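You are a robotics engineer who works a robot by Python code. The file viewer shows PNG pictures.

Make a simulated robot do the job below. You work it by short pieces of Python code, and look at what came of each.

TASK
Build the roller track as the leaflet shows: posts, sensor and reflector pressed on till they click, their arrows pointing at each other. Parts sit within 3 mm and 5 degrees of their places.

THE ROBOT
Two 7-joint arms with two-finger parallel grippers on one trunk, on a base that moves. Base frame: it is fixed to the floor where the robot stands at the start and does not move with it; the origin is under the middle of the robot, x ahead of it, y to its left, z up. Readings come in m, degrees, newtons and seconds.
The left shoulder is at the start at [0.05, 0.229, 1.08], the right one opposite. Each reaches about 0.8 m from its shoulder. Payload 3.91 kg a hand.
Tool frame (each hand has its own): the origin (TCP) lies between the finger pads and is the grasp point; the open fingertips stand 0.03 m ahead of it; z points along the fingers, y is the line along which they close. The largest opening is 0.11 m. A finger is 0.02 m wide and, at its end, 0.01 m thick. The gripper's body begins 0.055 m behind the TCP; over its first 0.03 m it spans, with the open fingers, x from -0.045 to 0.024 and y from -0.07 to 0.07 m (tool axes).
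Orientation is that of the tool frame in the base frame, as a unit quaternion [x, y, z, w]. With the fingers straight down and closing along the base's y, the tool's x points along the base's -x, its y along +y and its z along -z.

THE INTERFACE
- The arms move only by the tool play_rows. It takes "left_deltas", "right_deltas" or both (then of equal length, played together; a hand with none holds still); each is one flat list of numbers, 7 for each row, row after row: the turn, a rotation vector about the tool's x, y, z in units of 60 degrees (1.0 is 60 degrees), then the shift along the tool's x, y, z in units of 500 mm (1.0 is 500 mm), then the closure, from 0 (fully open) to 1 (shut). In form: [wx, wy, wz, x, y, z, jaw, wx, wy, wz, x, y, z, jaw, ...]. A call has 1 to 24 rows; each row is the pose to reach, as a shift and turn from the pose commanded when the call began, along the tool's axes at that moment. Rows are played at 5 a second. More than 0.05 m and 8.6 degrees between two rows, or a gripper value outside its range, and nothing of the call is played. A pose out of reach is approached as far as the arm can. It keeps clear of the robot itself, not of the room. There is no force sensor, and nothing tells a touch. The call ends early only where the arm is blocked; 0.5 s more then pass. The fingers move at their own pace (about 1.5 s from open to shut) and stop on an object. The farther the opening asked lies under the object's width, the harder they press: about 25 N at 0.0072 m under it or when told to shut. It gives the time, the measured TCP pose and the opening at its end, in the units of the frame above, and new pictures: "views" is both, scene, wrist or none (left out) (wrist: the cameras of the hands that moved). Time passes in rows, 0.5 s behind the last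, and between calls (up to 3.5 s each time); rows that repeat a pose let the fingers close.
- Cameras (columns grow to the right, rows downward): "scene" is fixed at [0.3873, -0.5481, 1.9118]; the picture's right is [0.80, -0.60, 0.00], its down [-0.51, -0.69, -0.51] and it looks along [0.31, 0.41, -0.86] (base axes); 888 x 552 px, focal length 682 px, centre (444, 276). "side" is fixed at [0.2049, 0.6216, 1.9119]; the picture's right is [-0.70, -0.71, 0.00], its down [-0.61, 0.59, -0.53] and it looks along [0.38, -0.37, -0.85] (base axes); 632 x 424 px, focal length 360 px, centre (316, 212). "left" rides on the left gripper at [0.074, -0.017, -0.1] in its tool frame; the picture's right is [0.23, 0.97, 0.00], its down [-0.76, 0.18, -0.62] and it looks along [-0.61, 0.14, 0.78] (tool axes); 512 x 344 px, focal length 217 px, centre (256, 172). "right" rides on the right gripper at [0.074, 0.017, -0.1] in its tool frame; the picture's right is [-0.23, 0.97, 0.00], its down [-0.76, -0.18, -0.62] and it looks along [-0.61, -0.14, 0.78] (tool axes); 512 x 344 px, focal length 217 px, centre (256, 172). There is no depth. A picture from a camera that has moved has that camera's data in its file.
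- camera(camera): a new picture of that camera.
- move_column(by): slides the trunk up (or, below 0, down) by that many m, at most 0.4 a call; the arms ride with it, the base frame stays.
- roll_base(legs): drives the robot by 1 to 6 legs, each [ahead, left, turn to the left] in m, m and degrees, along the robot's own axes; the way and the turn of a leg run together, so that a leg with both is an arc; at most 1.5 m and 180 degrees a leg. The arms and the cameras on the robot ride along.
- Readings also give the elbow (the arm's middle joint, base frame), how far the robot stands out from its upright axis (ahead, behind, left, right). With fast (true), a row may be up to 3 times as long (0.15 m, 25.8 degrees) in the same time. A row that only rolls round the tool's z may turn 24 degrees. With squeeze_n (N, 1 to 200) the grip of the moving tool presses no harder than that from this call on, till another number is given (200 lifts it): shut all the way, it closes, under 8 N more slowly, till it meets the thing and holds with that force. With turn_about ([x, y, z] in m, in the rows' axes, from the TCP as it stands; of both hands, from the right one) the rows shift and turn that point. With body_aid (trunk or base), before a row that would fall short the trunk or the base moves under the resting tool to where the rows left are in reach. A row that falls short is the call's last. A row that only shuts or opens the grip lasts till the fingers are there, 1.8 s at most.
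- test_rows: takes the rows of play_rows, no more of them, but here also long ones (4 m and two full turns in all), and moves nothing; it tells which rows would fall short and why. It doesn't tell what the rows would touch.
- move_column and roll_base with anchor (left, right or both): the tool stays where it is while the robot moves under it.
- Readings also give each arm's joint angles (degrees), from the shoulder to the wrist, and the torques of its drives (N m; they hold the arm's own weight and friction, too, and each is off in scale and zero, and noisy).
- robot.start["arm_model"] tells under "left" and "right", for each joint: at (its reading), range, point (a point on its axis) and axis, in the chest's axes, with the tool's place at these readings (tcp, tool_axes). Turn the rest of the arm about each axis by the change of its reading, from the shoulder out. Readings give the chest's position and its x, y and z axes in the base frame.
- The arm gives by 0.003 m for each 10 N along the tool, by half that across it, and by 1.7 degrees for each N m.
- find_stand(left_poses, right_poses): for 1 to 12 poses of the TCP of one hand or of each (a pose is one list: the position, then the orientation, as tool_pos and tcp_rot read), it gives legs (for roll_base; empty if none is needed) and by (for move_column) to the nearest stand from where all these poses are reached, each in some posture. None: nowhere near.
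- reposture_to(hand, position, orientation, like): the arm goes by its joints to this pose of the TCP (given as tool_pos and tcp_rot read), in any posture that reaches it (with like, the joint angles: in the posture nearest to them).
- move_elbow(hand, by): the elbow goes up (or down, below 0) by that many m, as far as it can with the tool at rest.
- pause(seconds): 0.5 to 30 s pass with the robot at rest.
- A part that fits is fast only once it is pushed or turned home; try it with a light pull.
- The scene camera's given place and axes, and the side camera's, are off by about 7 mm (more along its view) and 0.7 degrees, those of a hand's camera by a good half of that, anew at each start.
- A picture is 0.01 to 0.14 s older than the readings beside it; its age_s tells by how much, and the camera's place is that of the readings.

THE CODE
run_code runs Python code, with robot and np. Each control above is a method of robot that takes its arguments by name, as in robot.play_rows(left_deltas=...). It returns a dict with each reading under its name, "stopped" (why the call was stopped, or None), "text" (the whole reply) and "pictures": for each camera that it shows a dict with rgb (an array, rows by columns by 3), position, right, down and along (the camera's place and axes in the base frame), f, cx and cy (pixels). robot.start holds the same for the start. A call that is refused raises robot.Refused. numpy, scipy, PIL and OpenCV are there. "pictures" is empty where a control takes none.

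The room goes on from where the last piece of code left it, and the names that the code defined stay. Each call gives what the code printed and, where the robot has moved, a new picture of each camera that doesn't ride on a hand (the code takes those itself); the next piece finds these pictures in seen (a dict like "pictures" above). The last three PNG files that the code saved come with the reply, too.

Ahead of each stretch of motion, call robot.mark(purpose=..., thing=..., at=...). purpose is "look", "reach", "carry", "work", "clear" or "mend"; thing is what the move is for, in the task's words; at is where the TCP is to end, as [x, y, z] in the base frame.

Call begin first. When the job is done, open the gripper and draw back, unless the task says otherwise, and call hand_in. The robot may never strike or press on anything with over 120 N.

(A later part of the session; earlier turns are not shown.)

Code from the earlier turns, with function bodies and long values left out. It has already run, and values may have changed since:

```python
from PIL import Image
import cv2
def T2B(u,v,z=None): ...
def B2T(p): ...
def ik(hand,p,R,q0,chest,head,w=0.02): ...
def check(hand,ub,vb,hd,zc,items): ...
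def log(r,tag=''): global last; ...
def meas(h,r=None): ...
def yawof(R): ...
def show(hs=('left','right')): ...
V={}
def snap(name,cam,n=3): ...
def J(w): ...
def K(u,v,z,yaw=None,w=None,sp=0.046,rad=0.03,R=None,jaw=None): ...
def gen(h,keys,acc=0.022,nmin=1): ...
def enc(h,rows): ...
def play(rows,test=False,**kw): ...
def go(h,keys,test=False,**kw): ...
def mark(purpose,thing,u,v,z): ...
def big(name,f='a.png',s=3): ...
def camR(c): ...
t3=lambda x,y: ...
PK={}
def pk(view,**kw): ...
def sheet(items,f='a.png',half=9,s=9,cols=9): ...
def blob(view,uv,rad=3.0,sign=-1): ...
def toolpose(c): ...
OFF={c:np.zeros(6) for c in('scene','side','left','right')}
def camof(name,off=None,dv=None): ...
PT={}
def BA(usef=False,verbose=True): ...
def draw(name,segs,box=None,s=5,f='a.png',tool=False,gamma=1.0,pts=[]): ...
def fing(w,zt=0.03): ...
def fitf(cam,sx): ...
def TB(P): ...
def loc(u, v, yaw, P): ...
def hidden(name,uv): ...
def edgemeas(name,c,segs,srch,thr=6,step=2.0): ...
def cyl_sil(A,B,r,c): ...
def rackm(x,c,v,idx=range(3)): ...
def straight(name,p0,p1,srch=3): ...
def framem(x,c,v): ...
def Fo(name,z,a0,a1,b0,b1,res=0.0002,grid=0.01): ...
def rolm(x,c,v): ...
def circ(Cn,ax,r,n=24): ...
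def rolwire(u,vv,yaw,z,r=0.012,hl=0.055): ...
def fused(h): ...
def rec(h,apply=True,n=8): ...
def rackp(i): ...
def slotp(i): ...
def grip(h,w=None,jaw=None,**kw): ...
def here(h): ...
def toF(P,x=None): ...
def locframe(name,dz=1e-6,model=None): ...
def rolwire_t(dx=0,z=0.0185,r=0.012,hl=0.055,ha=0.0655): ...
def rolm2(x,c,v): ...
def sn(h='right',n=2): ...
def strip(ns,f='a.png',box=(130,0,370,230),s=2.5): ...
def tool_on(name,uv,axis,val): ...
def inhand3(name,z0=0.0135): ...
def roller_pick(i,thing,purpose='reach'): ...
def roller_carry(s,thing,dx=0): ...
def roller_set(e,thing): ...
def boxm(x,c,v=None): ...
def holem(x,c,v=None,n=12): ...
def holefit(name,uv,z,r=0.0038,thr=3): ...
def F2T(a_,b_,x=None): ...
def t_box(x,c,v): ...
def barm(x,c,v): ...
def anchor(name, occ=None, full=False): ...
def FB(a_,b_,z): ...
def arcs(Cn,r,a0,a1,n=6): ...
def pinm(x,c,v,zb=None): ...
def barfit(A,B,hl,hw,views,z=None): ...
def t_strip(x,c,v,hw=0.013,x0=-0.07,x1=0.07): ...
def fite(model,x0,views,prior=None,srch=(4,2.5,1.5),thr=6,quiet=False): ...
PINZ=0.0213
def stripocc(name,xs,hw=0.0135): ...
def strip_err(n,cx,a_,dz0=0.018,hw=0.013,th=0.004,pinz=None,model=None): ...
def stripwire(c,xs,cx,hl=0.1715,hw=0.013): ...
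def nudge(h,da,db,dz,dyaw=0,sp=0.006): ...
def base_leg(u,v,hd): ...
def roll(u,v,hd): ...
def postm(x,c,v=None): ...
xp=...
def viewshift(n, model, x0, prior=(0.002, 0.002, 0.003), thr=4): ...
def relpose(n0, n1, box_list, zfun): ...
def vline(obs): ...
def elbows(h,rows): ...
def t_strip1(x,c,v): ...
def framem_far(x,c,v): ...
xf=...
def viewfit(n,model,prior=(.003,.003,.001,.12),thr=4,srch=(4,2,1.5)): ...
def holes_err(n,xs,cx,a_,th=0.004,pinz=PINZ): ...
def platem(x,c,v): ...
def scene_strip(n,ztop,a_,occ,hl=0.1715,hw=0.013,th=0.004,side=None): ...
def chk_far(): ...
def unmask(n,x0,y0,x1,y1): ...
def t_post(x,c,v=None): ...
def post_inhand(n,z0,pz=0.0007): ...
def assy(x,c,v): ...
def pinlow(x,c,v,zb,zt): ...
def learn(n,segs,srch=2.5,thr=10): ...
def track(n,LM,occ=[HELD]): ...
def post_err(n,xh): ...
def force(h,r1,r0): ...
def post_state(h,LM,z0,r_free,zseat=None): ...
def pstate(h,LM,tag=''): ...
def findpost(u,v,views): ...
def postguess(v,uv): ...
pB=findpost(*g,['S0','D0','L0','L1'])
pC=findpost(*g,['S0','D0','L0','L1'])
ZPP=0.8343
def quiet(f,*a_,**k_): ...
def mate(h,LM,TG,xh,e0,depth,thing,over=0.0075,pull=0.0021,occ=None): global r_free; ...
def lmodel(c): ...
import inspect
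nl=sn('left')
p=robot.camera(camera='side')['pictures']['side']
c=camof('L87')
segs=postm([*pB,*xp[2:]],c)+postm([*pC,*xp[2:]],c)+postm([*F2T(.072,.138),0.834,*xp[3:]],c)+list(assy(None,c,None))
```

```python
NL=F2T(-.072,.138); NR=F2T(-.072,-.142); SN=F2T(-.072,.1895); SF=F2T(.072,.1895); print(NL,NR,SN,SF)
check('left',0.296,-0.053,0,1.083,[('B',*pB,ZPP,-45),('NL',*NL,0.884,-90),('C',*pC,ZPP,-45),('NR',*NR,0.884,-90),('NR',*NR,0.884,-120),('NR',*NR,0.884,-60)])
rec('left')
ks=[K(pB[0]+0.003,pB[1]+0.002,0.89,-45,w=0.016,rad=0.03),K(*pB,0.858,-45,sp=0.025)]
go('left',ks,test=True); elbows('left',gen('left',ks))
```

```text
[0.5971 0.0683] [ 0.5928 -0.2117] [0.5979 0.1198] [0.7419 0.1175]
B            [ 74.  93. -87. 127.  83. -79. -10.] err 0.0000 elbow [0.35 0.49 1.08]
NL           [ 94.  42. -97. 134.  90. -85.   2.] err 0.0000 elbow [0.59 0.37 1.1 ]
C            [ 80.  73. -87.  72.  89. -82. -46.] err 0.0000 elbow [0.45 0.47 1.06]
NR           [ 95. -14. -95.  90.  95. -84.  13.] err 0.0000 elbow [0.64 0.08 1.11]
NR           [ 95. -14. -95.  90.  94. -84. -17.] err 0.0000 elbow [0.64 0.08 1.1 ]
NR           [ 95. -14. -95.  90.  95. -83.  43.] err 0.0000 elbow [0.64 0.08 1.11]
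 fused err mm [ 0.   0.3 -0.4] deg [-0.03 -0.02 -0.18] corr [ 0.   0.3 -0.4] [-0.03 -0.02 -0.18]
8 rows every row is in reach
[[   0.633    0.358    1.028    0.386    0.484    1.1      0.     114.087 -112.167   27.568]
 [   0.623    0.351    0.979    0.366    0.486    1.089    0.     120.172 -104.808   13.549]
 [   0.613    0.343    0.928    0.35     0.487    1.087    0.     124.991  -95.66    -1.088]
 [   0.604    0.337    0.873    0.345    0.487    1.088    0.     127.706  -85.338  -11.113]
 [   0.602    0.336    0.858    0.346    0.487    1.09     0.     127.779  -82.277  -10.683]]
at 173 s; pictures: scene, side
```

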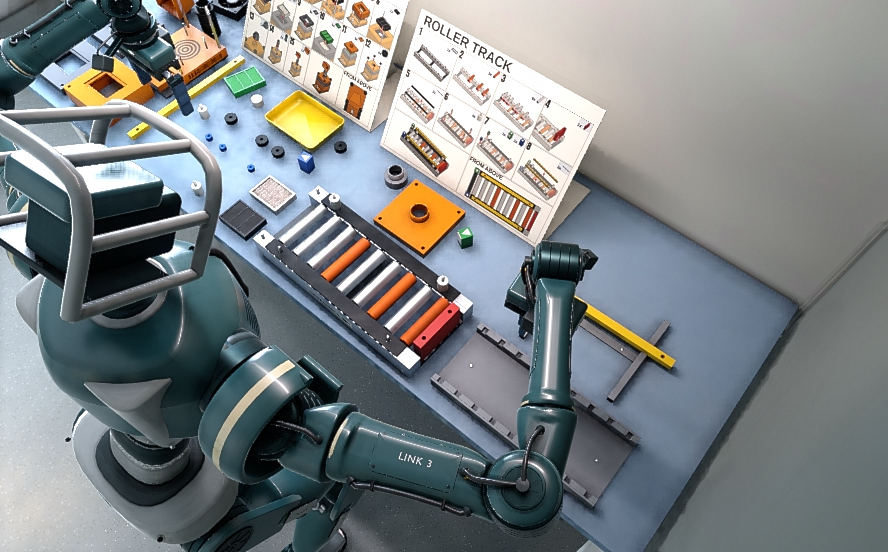

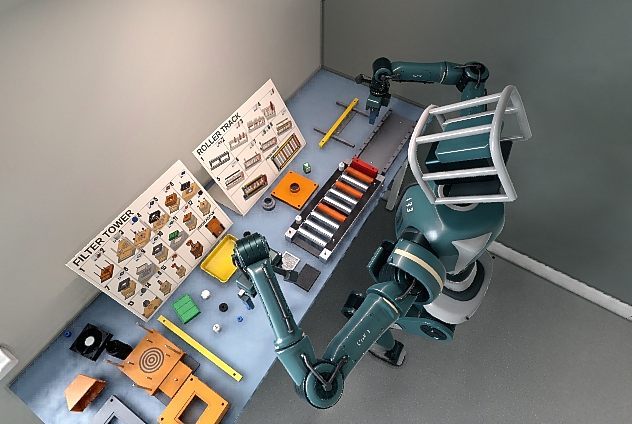

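```python
mark('reach','third post',*pB,ZPP)
go('left',ks)
n=sn('left'); print(n); rec('left')
c=camof(n)
x=findpost(*pB,[n]); print(x, (x-B2T(c['tp'])[:2])*1000, B2T(c['tp']))
w=V[n]['w']
fing=[[c['tp']+c['tR']@[sx*0.01,sy*w/2,0.026],c['tp']+c['tR']@[sx*0.01,sy*w/2,0.0]] for sx in(-1,1) for sy in(-1,1)]
draw(n,postm([*x,*xp[2:]],c)+fing,(196,70,316,200),7,'a.png')
Image.fromarray(cv2.resize(V[n]['rgb'],None,fx=2,fy=2,interpolation=cv2.INTER_CUBIC)).save('l.png')
```

```text
l 8 rows t=174.7 T [0.602  0.3368 0.8561] yaw -45.16 err mm [-0.3  1.1 -1.9] deg [ 0.06  0.1  -0.16] w 0.0158
L88
 fused err mm [ 0.3  0.3 -1.4] deg [ 0.05  0.1  -0.08] corr [ 0.1  0.2 -0.5] [ 0.02  0.02 -0.03]
{'L88': (44, 0.26)}
[0.6022 0.3365] [-0.509   0.5378] [0.6027 0.336  0.8566]
at 175 s; pictures: scene, side, a.png, l.png
```

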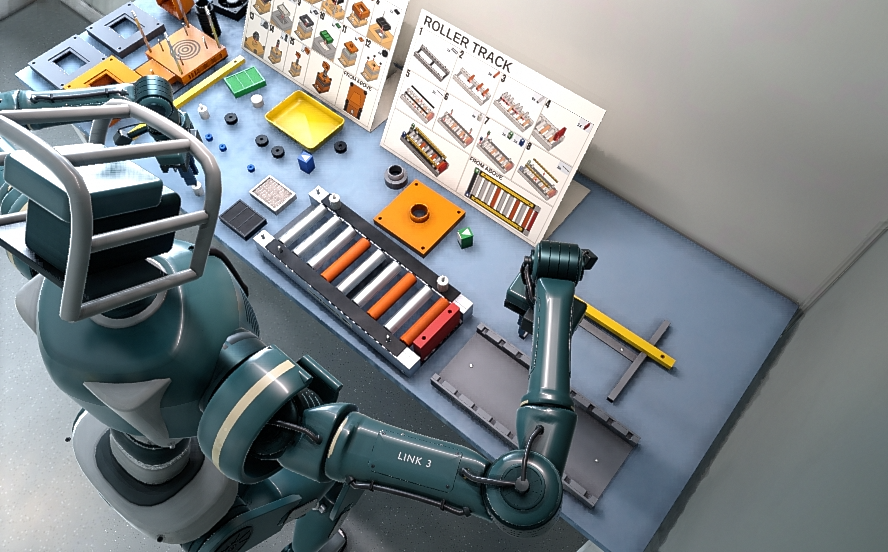

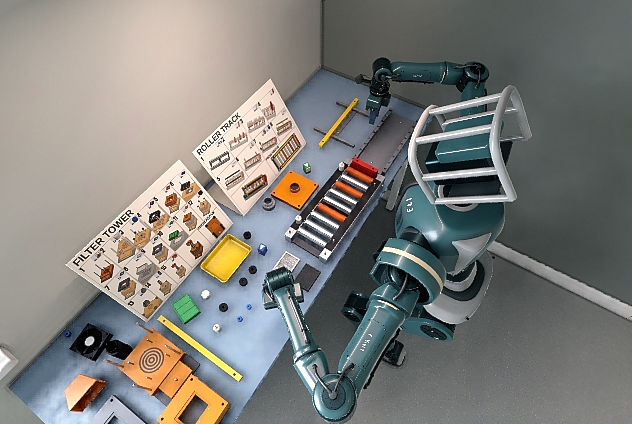

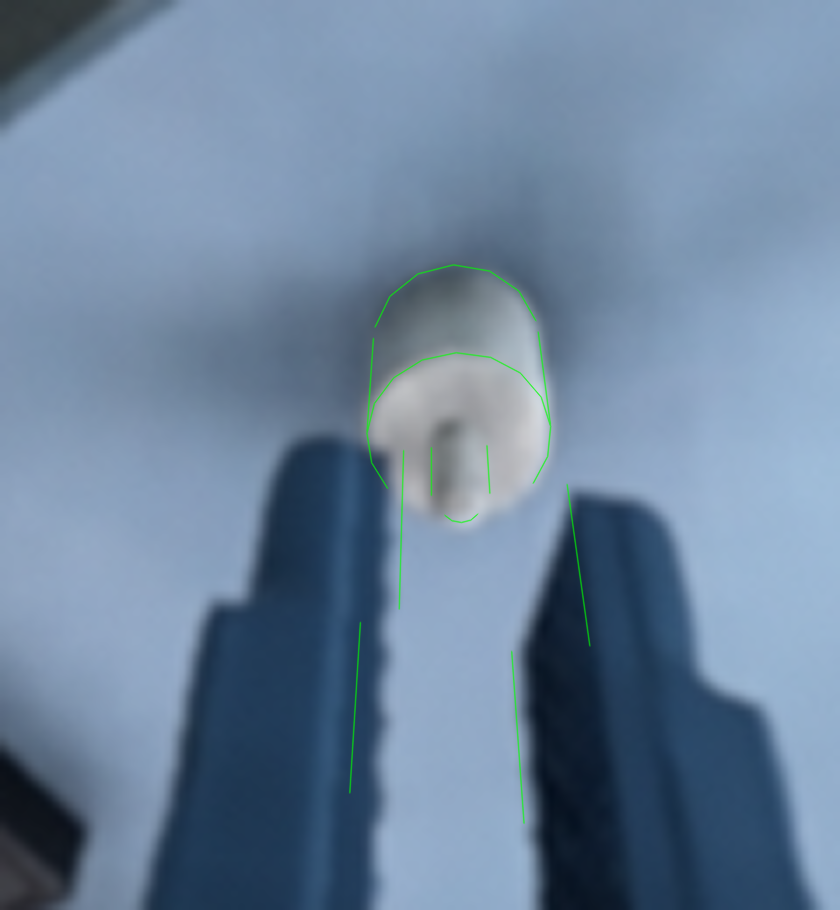

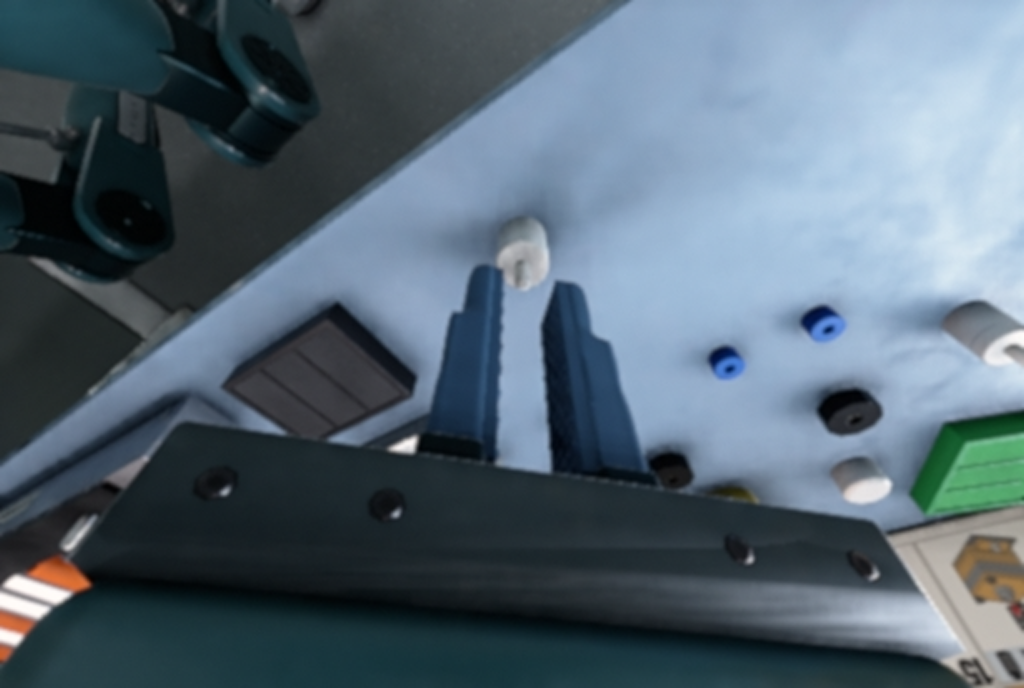

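```python
u,v,z=here('left'); d=x-B2T(c['tp'])[:2]
go('left',[K(u+.7*d[0],v+.7*d[1],ZPP+0.0005,w=0.0115,sp=0.012)])
grip('left',jaw=1.0); rec('left',False)
n=sn('left'); print(n); c=camof(n)
hidden(n,np.zeros((1,2)))
draw(n,postm([*x,*xp[2:]],c),(196,70,316,200),7,'a.png')
print(B2T(c['tp']))
```

```text
l 2 rows t=175.7 T [0.6017 0.3362 0.8341] yaw -45.05 err mm [-0.3 -0.1 -0.7] deg [-0.02 -0.02 -0.02] w 0.0116
l 1 rows t=176.3 T [0.6017 0.3361 0.8342] yaw -45.05 err mm [-0.3 -0.2 -0.6] deg [ 0.13  0.02 -0.02] w 0.0044
 fused err mm [-0.5 -1.3 -1. ] deg [ 0.01  0.01 -0.01] corr [-0.1 -0.3 -0.2] [-0.01  0.01 -0.  ]
L89
[0.6016 0.335  0.8338]
at 176 s; pictures: scene, side, a.png
```

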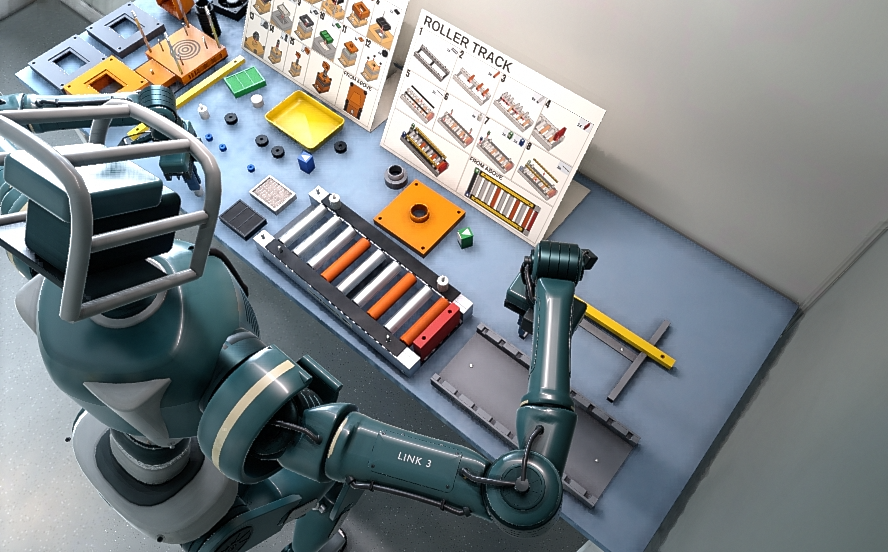

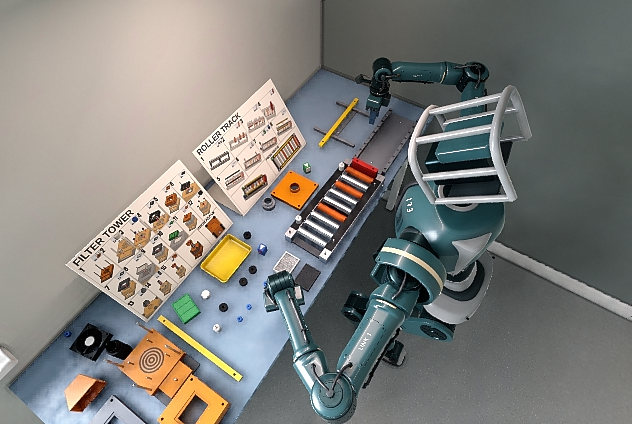

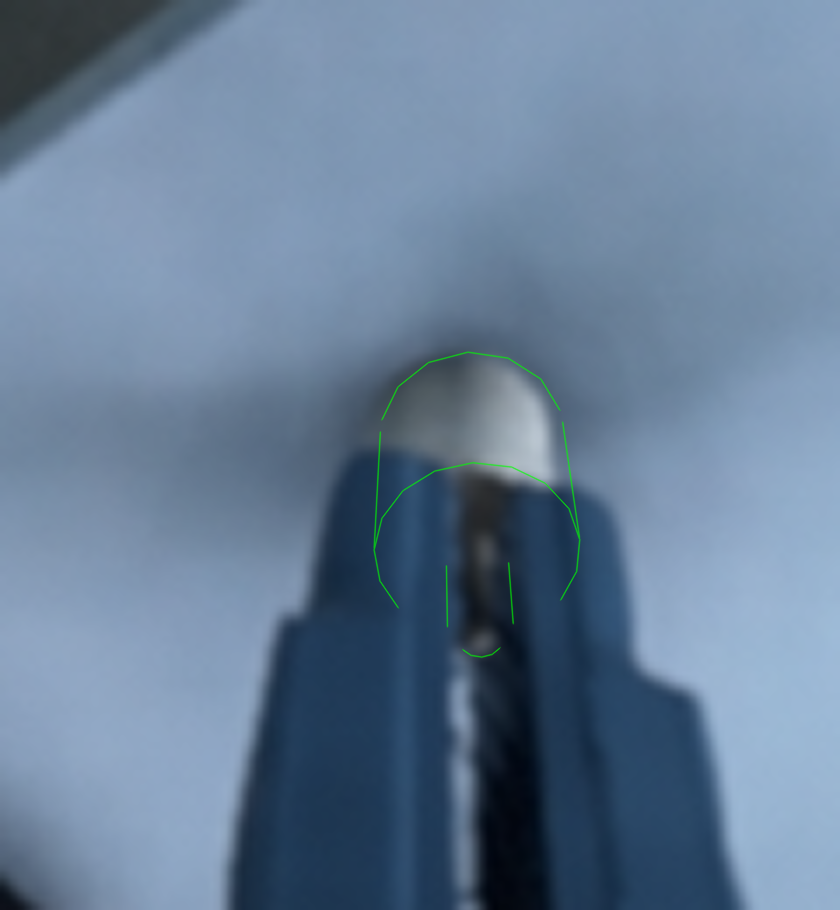

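```python
mark('carry','third post',*NL,0.884)
u,v,z=here('left')
go('left',[K(u,v-0.005,0.925,-52,rad=0.04),K(NL[0],NL[1]+0.01,0.935,-88,rad=0.02),K(*NL,0.9165,-90,sp=0.02)])
rec('left'); n=sn('left'); print(n); c=camof(n)
HELDL=[(238,100),(284,100),(288,175),(238,175)]
V[n]['occ']=[HELDL]
draw(n,list(lmodel(c))+pinlow([-.072,.138],c,None,xf[3]+.0045,xf[3]+.012)+t_post([0,0,0.05,0],c),(0,0,512,344),2.5,'l.png')
draw(n,pinlow([-.072,.138],c,None,xf[3]+.0045,xf[3]+.012)+t_post([0,0,0.05,0],c),(206,70,316,180),8,'a.png')
```

```text
l 9 rows t=178.6 T [0.5968 0.069  0.9169] yaw -89.93 err mm [-0.3  0.7  0.4] deg [-0.39  0.13  0.07] w 0.0047
 fused err mm [-0.7  0.4  0.8] deg [-0.34  0.1   0.07] corr [-0.2 -0.2  0.3] [-0.08  0.03  0.  ]
L90
at 179 s; pictures: scene, side, l.png, a.png
```

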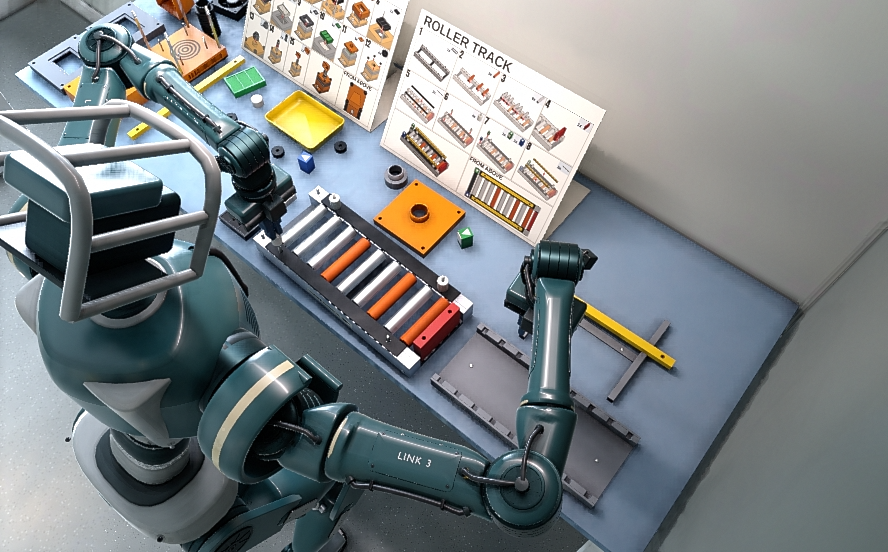

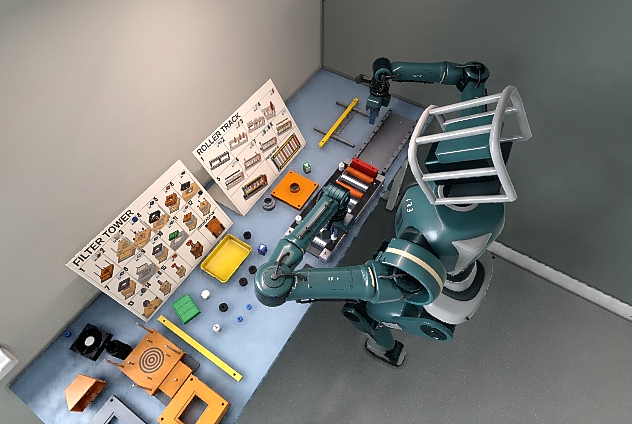

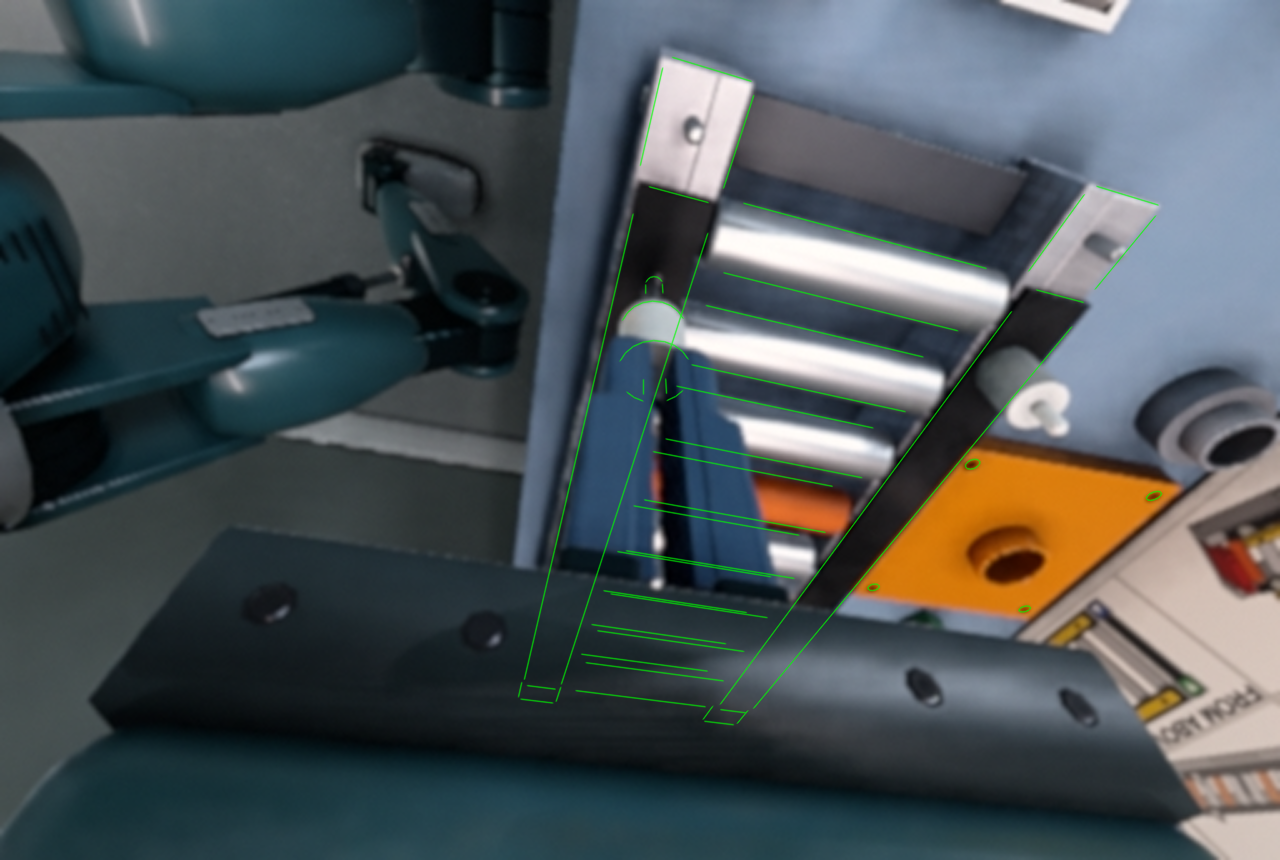

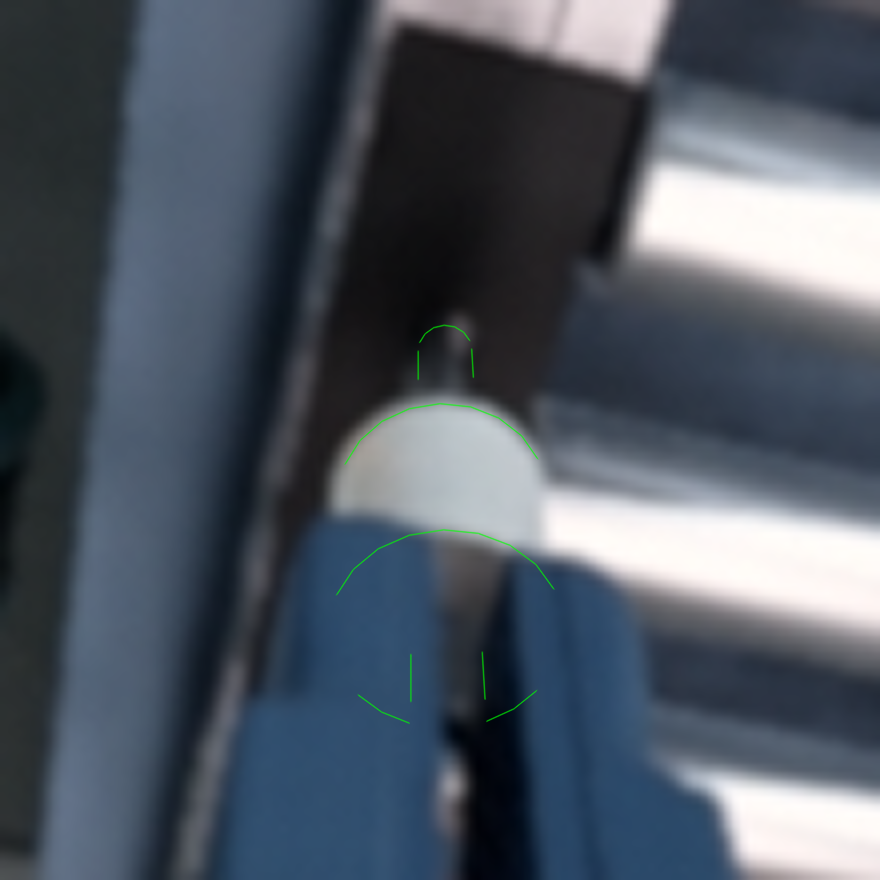

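```python
def t_base(x,c,v=None):
    dx,dy,r=x; A=c['tp']+c['tR']@[dx,dy,0.0498]; B=c['tp']+c['tR']@[dx,dy,0.040]; w=c['position']-A; th=np.arctan2(w[1],w[0])
    return arcs(A,r,th-1.45,th+1.45,12)+cyl_sil(A,B,r,c)
def inhandL(n):
    oc=V[n].pop('occ',[]); unmask(n,238,105,284,134)
    x=fite(t_base,[0,0,0.01],[n],prior=[.002,.002,.001],srch=(3,2,1.5),thr=3); V[n]['occ']=oc; print(n,'in hand',(x*1000).round(2)); return x
xa=inhandL('L89'); xb=inhandL('L90')
c8=camof('L88'); print('before grip, tool xy',(c8['tR'].T@(T2B(*x,0.7842)-c8['tp']))*1000)
def known(x,c,v):
    o=list(lmodel(c))
    o+=postm([*F2T(.072,.138),0.834,*xp[3:]],c)
    return np.array(o)
V[n]['occ']=[HELDL]
viewfit(n,known,prior=(.003,.003,.002,.2),thr=6)
c=camof(n)
for s in(-1,1):
    print('sensor pin',s,fite(lambda x,c,v:pinm([x[0],x[1],xf[3]+.0131,.003,.002],c,v),[s*.072,.1895],[n],prior=[.002,.002],thr=4))
print('FL post',toF(T2B(*fite(lambda x,c,v_:postm([x[0],x[1],0.834,*xp[3:]],c),F2T(.072,.138),[n],prior=[.003,.003]),0.83)))
A=draw(n,pinlow([-.072,.138],c,None,xf[3]+.0045,xf[3]+.012)+t_base(xb,c),(236,90,286,145),14,None,0.5)
B=draw(n,[],(236,90,286,145),14,None,0.5)
Image.fromarray(np.hstack([A,B])).save('a.png')
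```

```text
{'L89': (22, 0.07)}
L89 in hand [-0.15 -0.28 10.37]
{'L90': (27, 0.08)}
L90 in hand [ 0.28 -0.45 10.3 ]
before grip, tool xy [ 0.6035  0.0679 72.3757]
{'L90': (442, 0.31)}
L90 view error [-1.2  0.   0. ] 0.06
{'L90': (26, 0.12)}
sensor pin -1 [-0.0717  0.1884]
{'L90': (31, 0.24)}
sensor pin 1 [0.0729 0.1887]
{'L90': (66, 0.28)}
FL post [0.0715 0.138  0.83  ]
at 179 s; pictures: a.png
```

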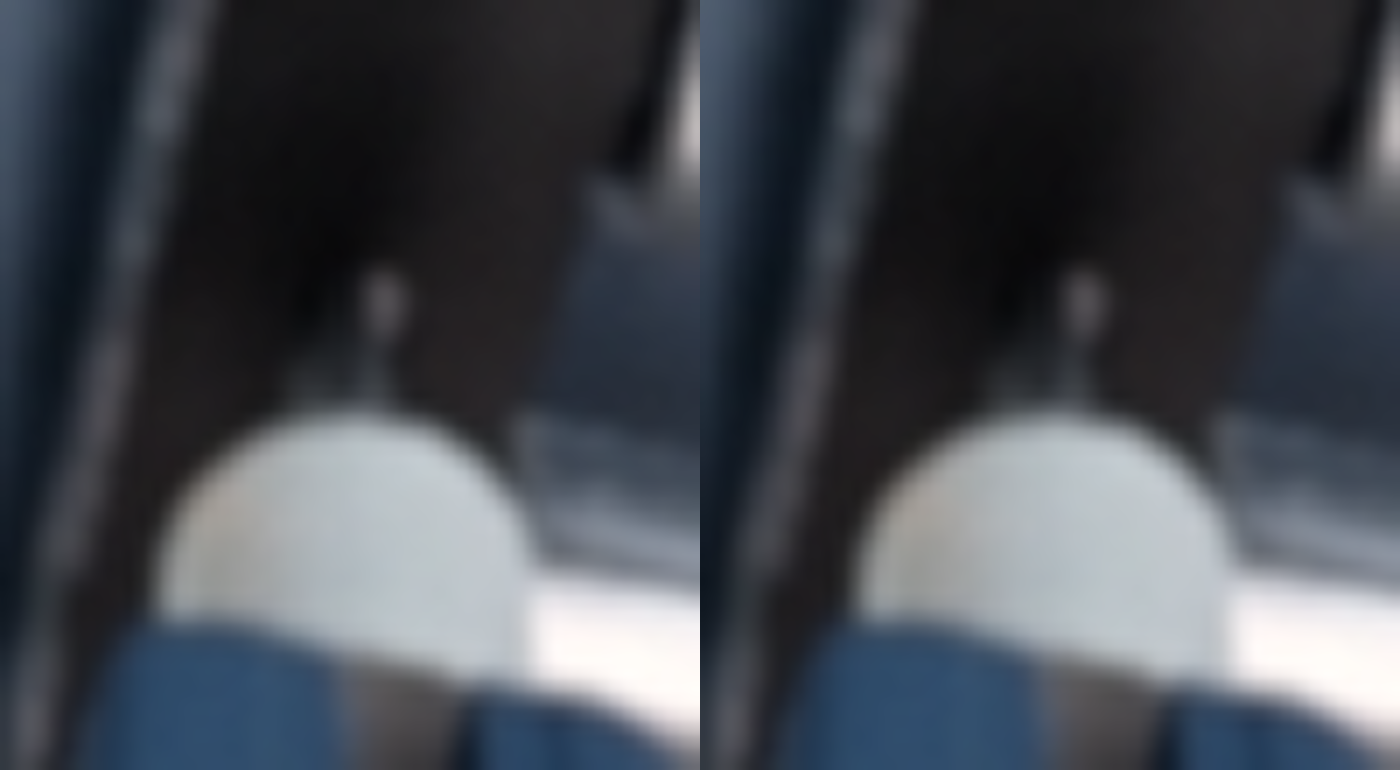

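```python
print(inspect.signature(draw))
A=draw(n,pinlow([-.072,.138],c,None,xf[3]+.0045,xf[3]+.012)+t_base(xb,c),(236,90,286,145),14,f=None,gamma=0.5)
B=draw(n,[],(236,90,286,145),14,f=None,gamma=0.5)
Image.fromarray(np.hstack([A,B])).save('a.png')
draw(n,list(known(None,c,None))+pinm([-.072,.1895,xf[3]+.0131,.003,.002],c,None)+pinm([.072,.1895,xf[3]+.0131,.003,.002],c,None),(230,10,480,180),5,f='b.png',gamma=0.7)
print(toF(c['tp']+c['tR']@[xb[0],xb[1],0.0498]))
```

```text
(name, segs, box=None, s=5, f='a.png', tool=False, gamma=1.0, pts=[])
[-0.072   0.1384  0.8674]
at 179 s; pictures: a.png, b.png
```

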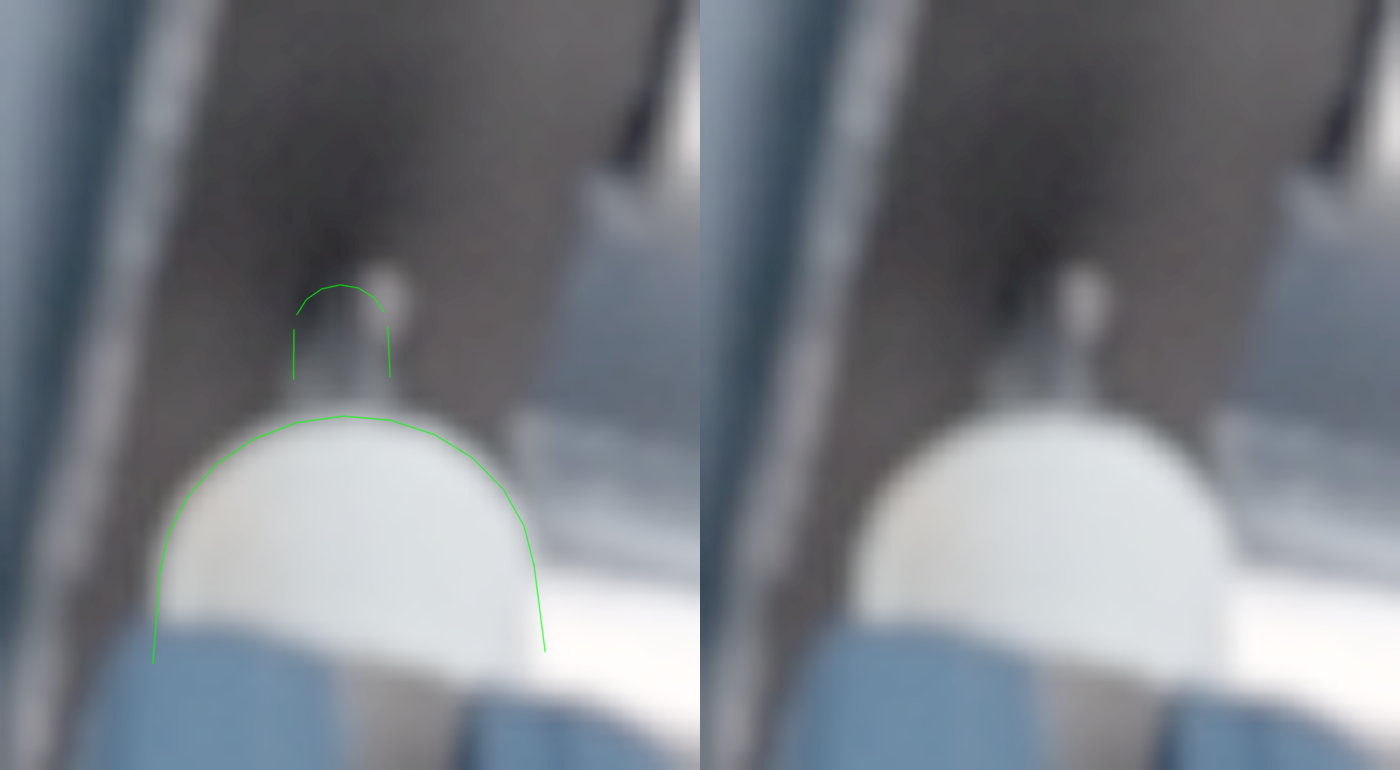

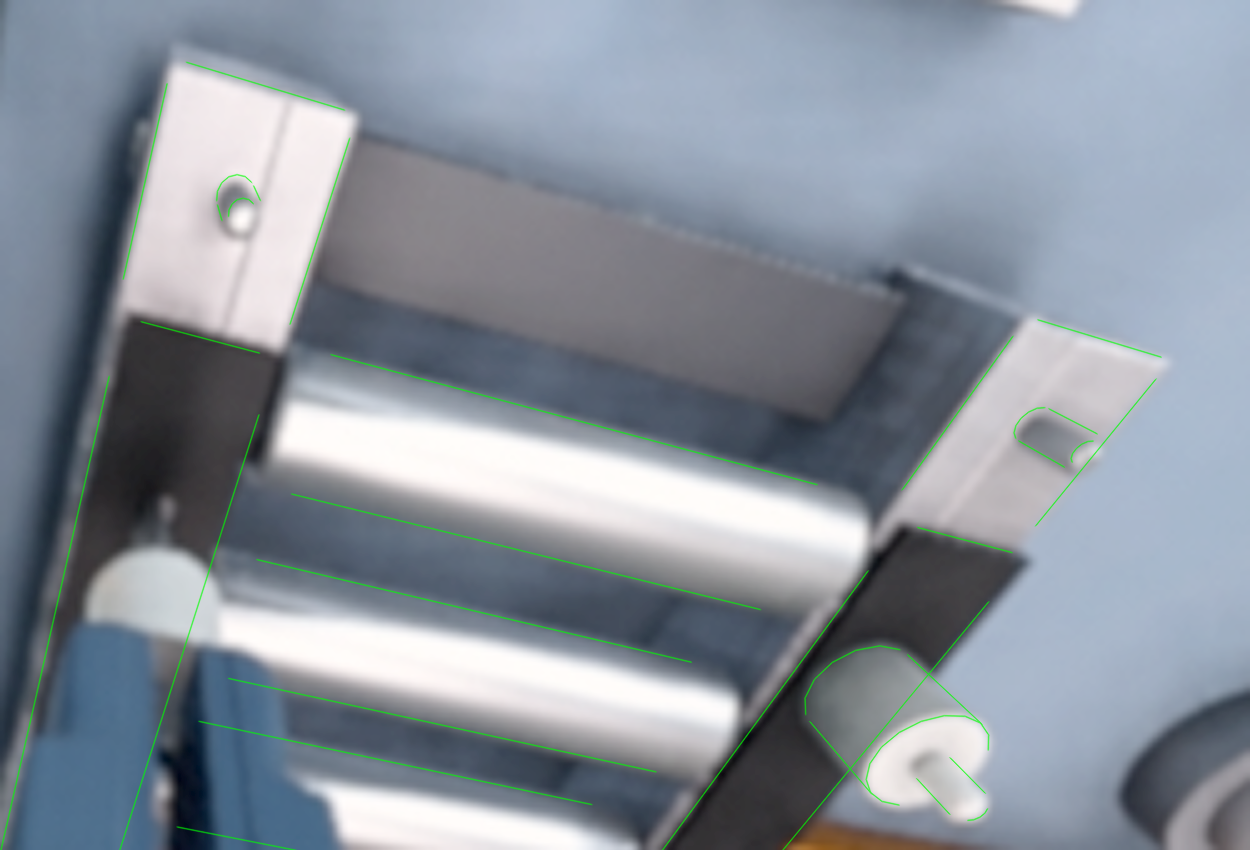

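```python
LM=learn(n,known(None,c,None),thr=8); print(len(LM))
TG=np.array([-.072,.1378,xf[3]+PINZ]); xh=np.array([0.0002,-0.0004,0.05,0]); e=post_err(n,xh)
res=mate('left',LM,TG,xh,e,0.0152,'third post',occ=[HELDL])
A=draw(res[0],[],(216,70,316,180),6,f=None,gamma=0.6);B=draw(res[1],[],(216,70,316,180),6,f=None,gamma=0.6)
Image.fromarray(np.hstack([A,B])).save('a.png')
```

```text
348
post base - pin tip mm [ 0.   0.5 18.3]
tip L91 base-tip mm [-0.8 -0.6  2.8] z over cmd 0.7 F [0. 0. 0.]
on L92 base-tip mm [-0.2 -0.5 -5.8] z over cmd 1.0 F [-1.   1.9  0.7]
press L93 base-tip mm [ -0.3   0.  -15.5] z over cmd 8.1 F [-1.3  2.3 20. ]
pull L94 base-tip mm [ -0.4   0.1 -15.4] z over cmd -1.2 F [-0.5  2.  -6.4]
rose by mm 0.1, arm bent by 2.0
at 182 s; pictures: scene, side, a.png
```

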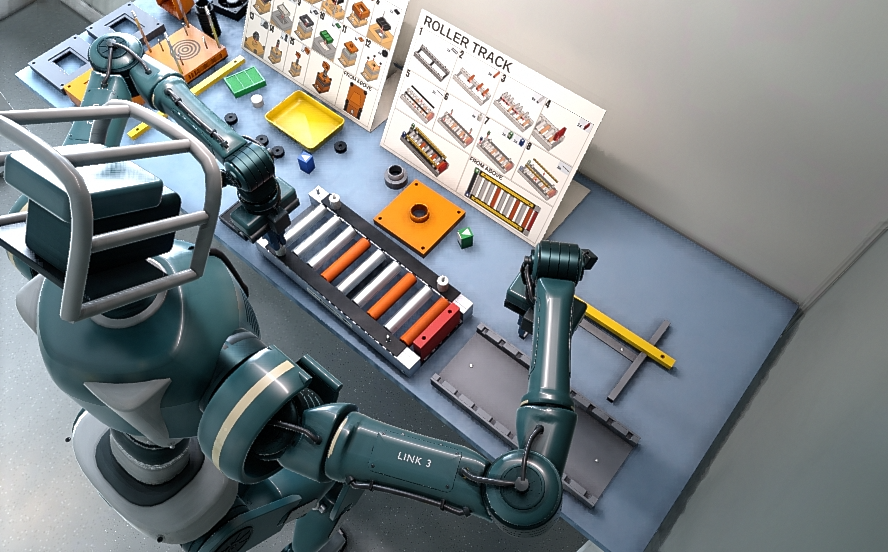

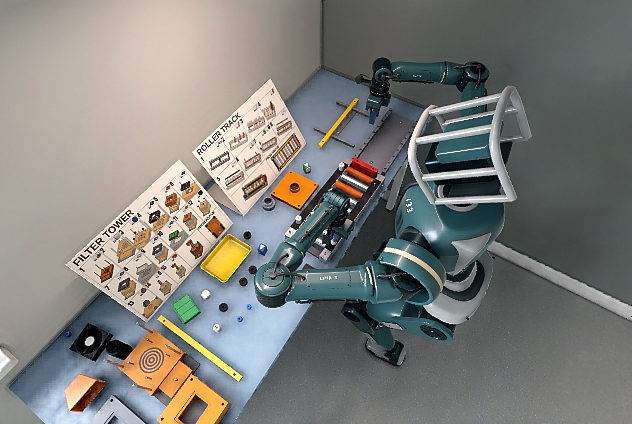

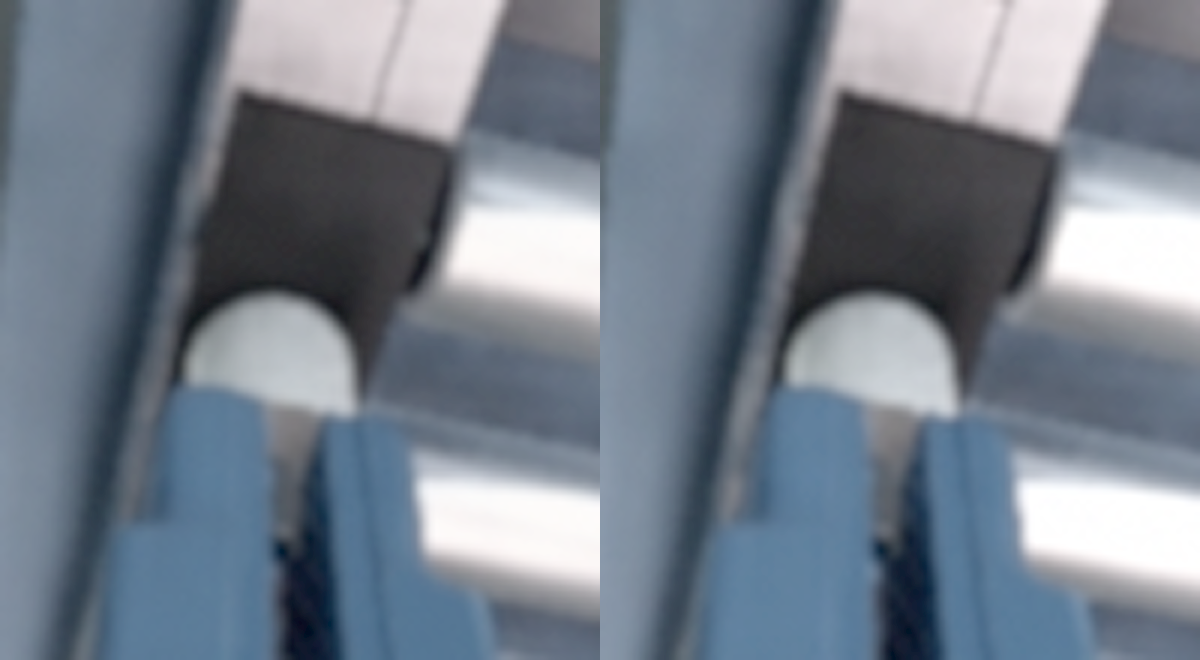

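```python
u,v,z=here('left')
mark('clear','third post',u,v,0.92)
grip('left',w=0.016)
mark('reach','fourth post',*pC,ZPP)
go('left',[K(u,v,0.925,rad=0.015,sp=0.03),K(pC[0]-0.005,pC[1]-0.015,0.915,-47,rad=0.04),K(*pC,0.858,-45,sp=0.025)])
n=sn('left'); print(n); rec('left')
c=camof(n)
x=findpost(*pC,[n]); print(x, (x-B2T(c['tp'])[:2])*1000, B2T(c['tp']))
draw(n,postm([*x,*xp[2:]],c),(196,70,316,200),6,'a.png')
Image.fromarray(cv2.resize(V[n]['rgb'],None,fx=2,fy=2,interpolation=cv2.INTER_CUBIC)).save('l.png')
snap('S13','scene',3); snap('D13','side',3); None
```

```text
l 1 rows t=182.8 T [0.5974 0.0686 0.8851] yaw -89.93 err mm [0.  0.6 0.4] deg [0.01 0.06 0.07] w 0.0157
l 14 rows t=186.2 T [0.747  0.495  0.8565] yaw -45.16 err mm [-1.5  0.1 -1.5] deg [ 0.14 -0.21 -0.16] w 0.0157
L95
 fused err mm [-1.2 -0.  -0.6] deg [ 0.1  -0.14 -0.16] corr [-0.2 -0.  -0.1] [ 0.01 -0.01 -0.01]
{'L95': (45, 0.24)}
[0.7483 0.4953] [0.9779 0.4269] [0.7473 0.4948 0.8574]
at 186 s; pictures: scene, side, a.png, l.png
```

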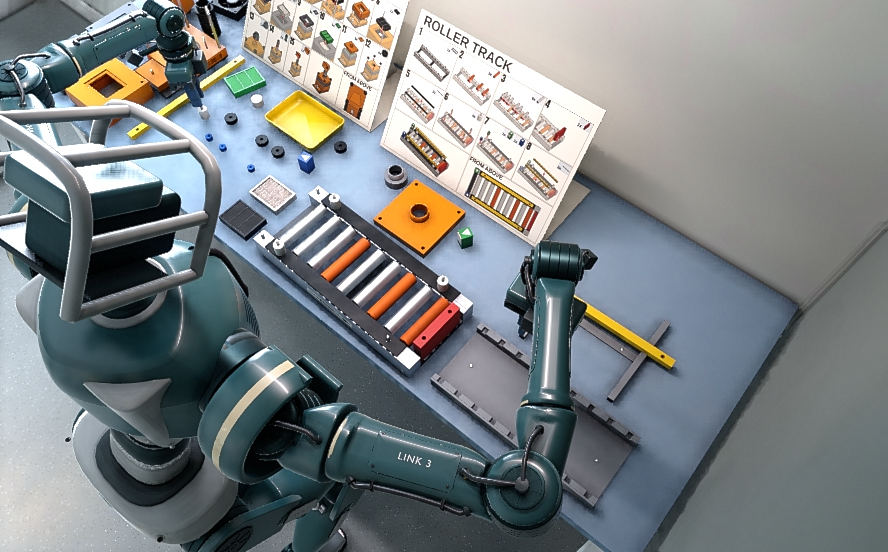

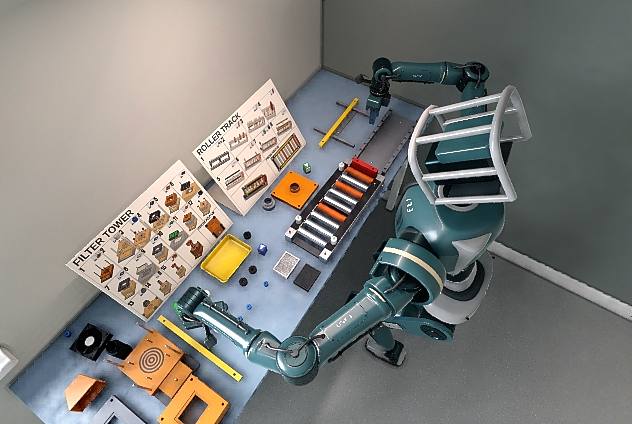

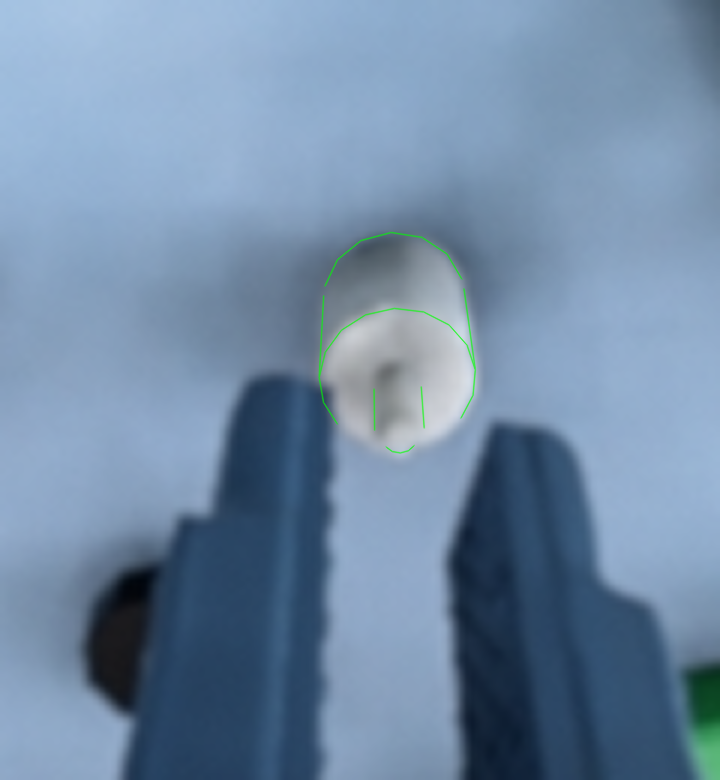

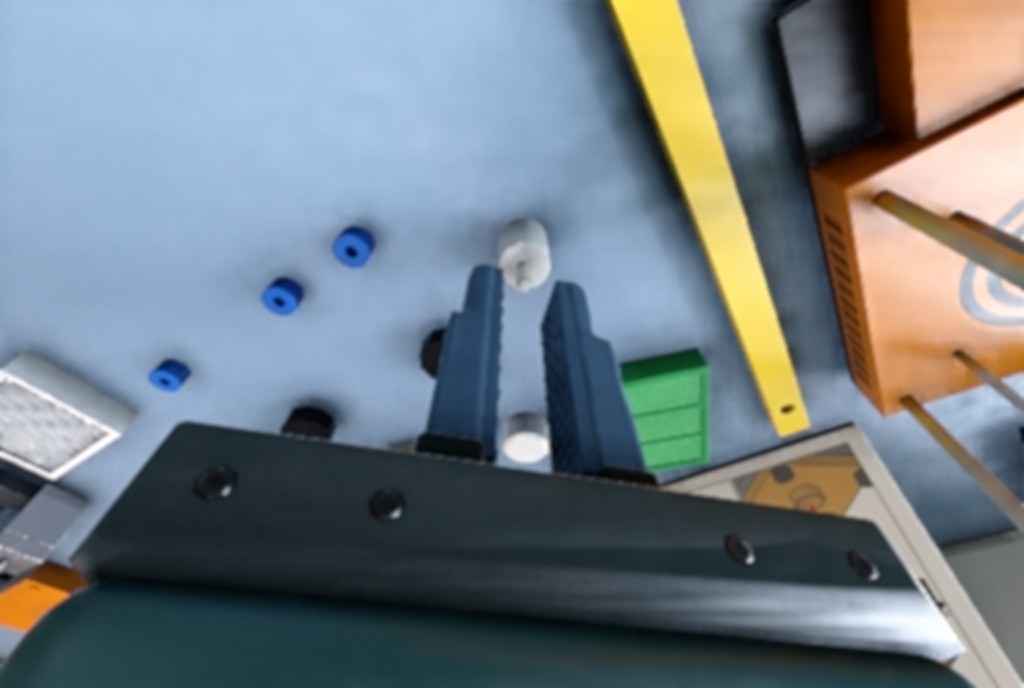

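```python
u,v,z=here('left'); d=x-B2T(c['tp'])[:2]
go('left',[K(u+.7*d[0],v+.7*d[1],ZPP+0.0003,w=0.0115,sp=0.012)])
grip('left',jaw=1.0); rec('left',False)
n=sn('left'); print(n); c=camof(n); xa=inhandL(n)
u,v,z=here('left')
ks=[K(u-0.002,v-0.01,0.935,-48,rad=0.05),K(NR[0]+0.002,NR[1]+0.012,0.945,-89,rad=0.025),K(*NR,0.9165,-90,sp=0.02)]
go('left',ks,test=True); elbows('left',gen('left',ks))
draw(n,t_base(xa,c),(196,70,316,200),6,'a.png');None
```

```text
l 3 rows t=187.3 T [0.7496 0.4946 0.8352] yaw -45.16 err mm [ 0.6 -0.6  0.6] deg [ 0.14 -0.2  -0.15] w 0.0114
l 1 rows t=187.8 T [0.7496 0.4946 0.835 ] yaw -45.27 err mm [ 0.6 -0.6  0.4] deg [ 0.19 -0.1  -0.26] w 0.0046
 fused err mm [ 0.1 -0.2  0.3] deg [ 0.15 -0.09 -0.15] corr [ 0.1 -0.   0.1] [ 0.02 -0.01 -0.02]
L96
{'L96': (23, 0.08)}
L96 in hand [ 0.55 -0.46 10.25]
20 rows every row is in reach
[[  0.749   0.493   0.856   0.45    0.47    1.076   0.     73.107 -84.168 -46.211]
 [  0.742   0.463   0.93    0.443   0.473   1.092   0.     80.737 -95.349 -43.516]
 [  0.723   0.377   0.937   0.44    0.474   1.095   0.     98.081 -95.953 -31.827]
 [  0.704   0.291   0.938   0.461   0.466   1.101   0.    110.776 -94.754 -20.08 ]
 [  0.685   0.204   0.939   0.503   0.443   1.116   0.    118.913 -91.97   -8.281]
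 [  0.665   0.118   0.94    0.557   0.398   1.138   0.    122.113 -87.955   2.599]
 [  0.646   0.031   0.942   0.606   0.328   1.158   0.    120.071 -84.132  10.826]
 [  0.627  -0.055   0.943   0.635   0.243   1.17    0.    112.993 -81.945  14.975]
 [  0.608  -0.142   0.944   0.641   0.155   1.17    0.    101.305 -82.091  14.658]
 [  0.594  -0.206   0.93    0.634   0.09    1.152   0.     89.969 -82.924  11.911]
 [  0.593  -0.212   0.916   0.635   0.084   1.14    0.     88.991 -82.944  11.824]]
at 188 s; pictures: scene, side, a.png
```

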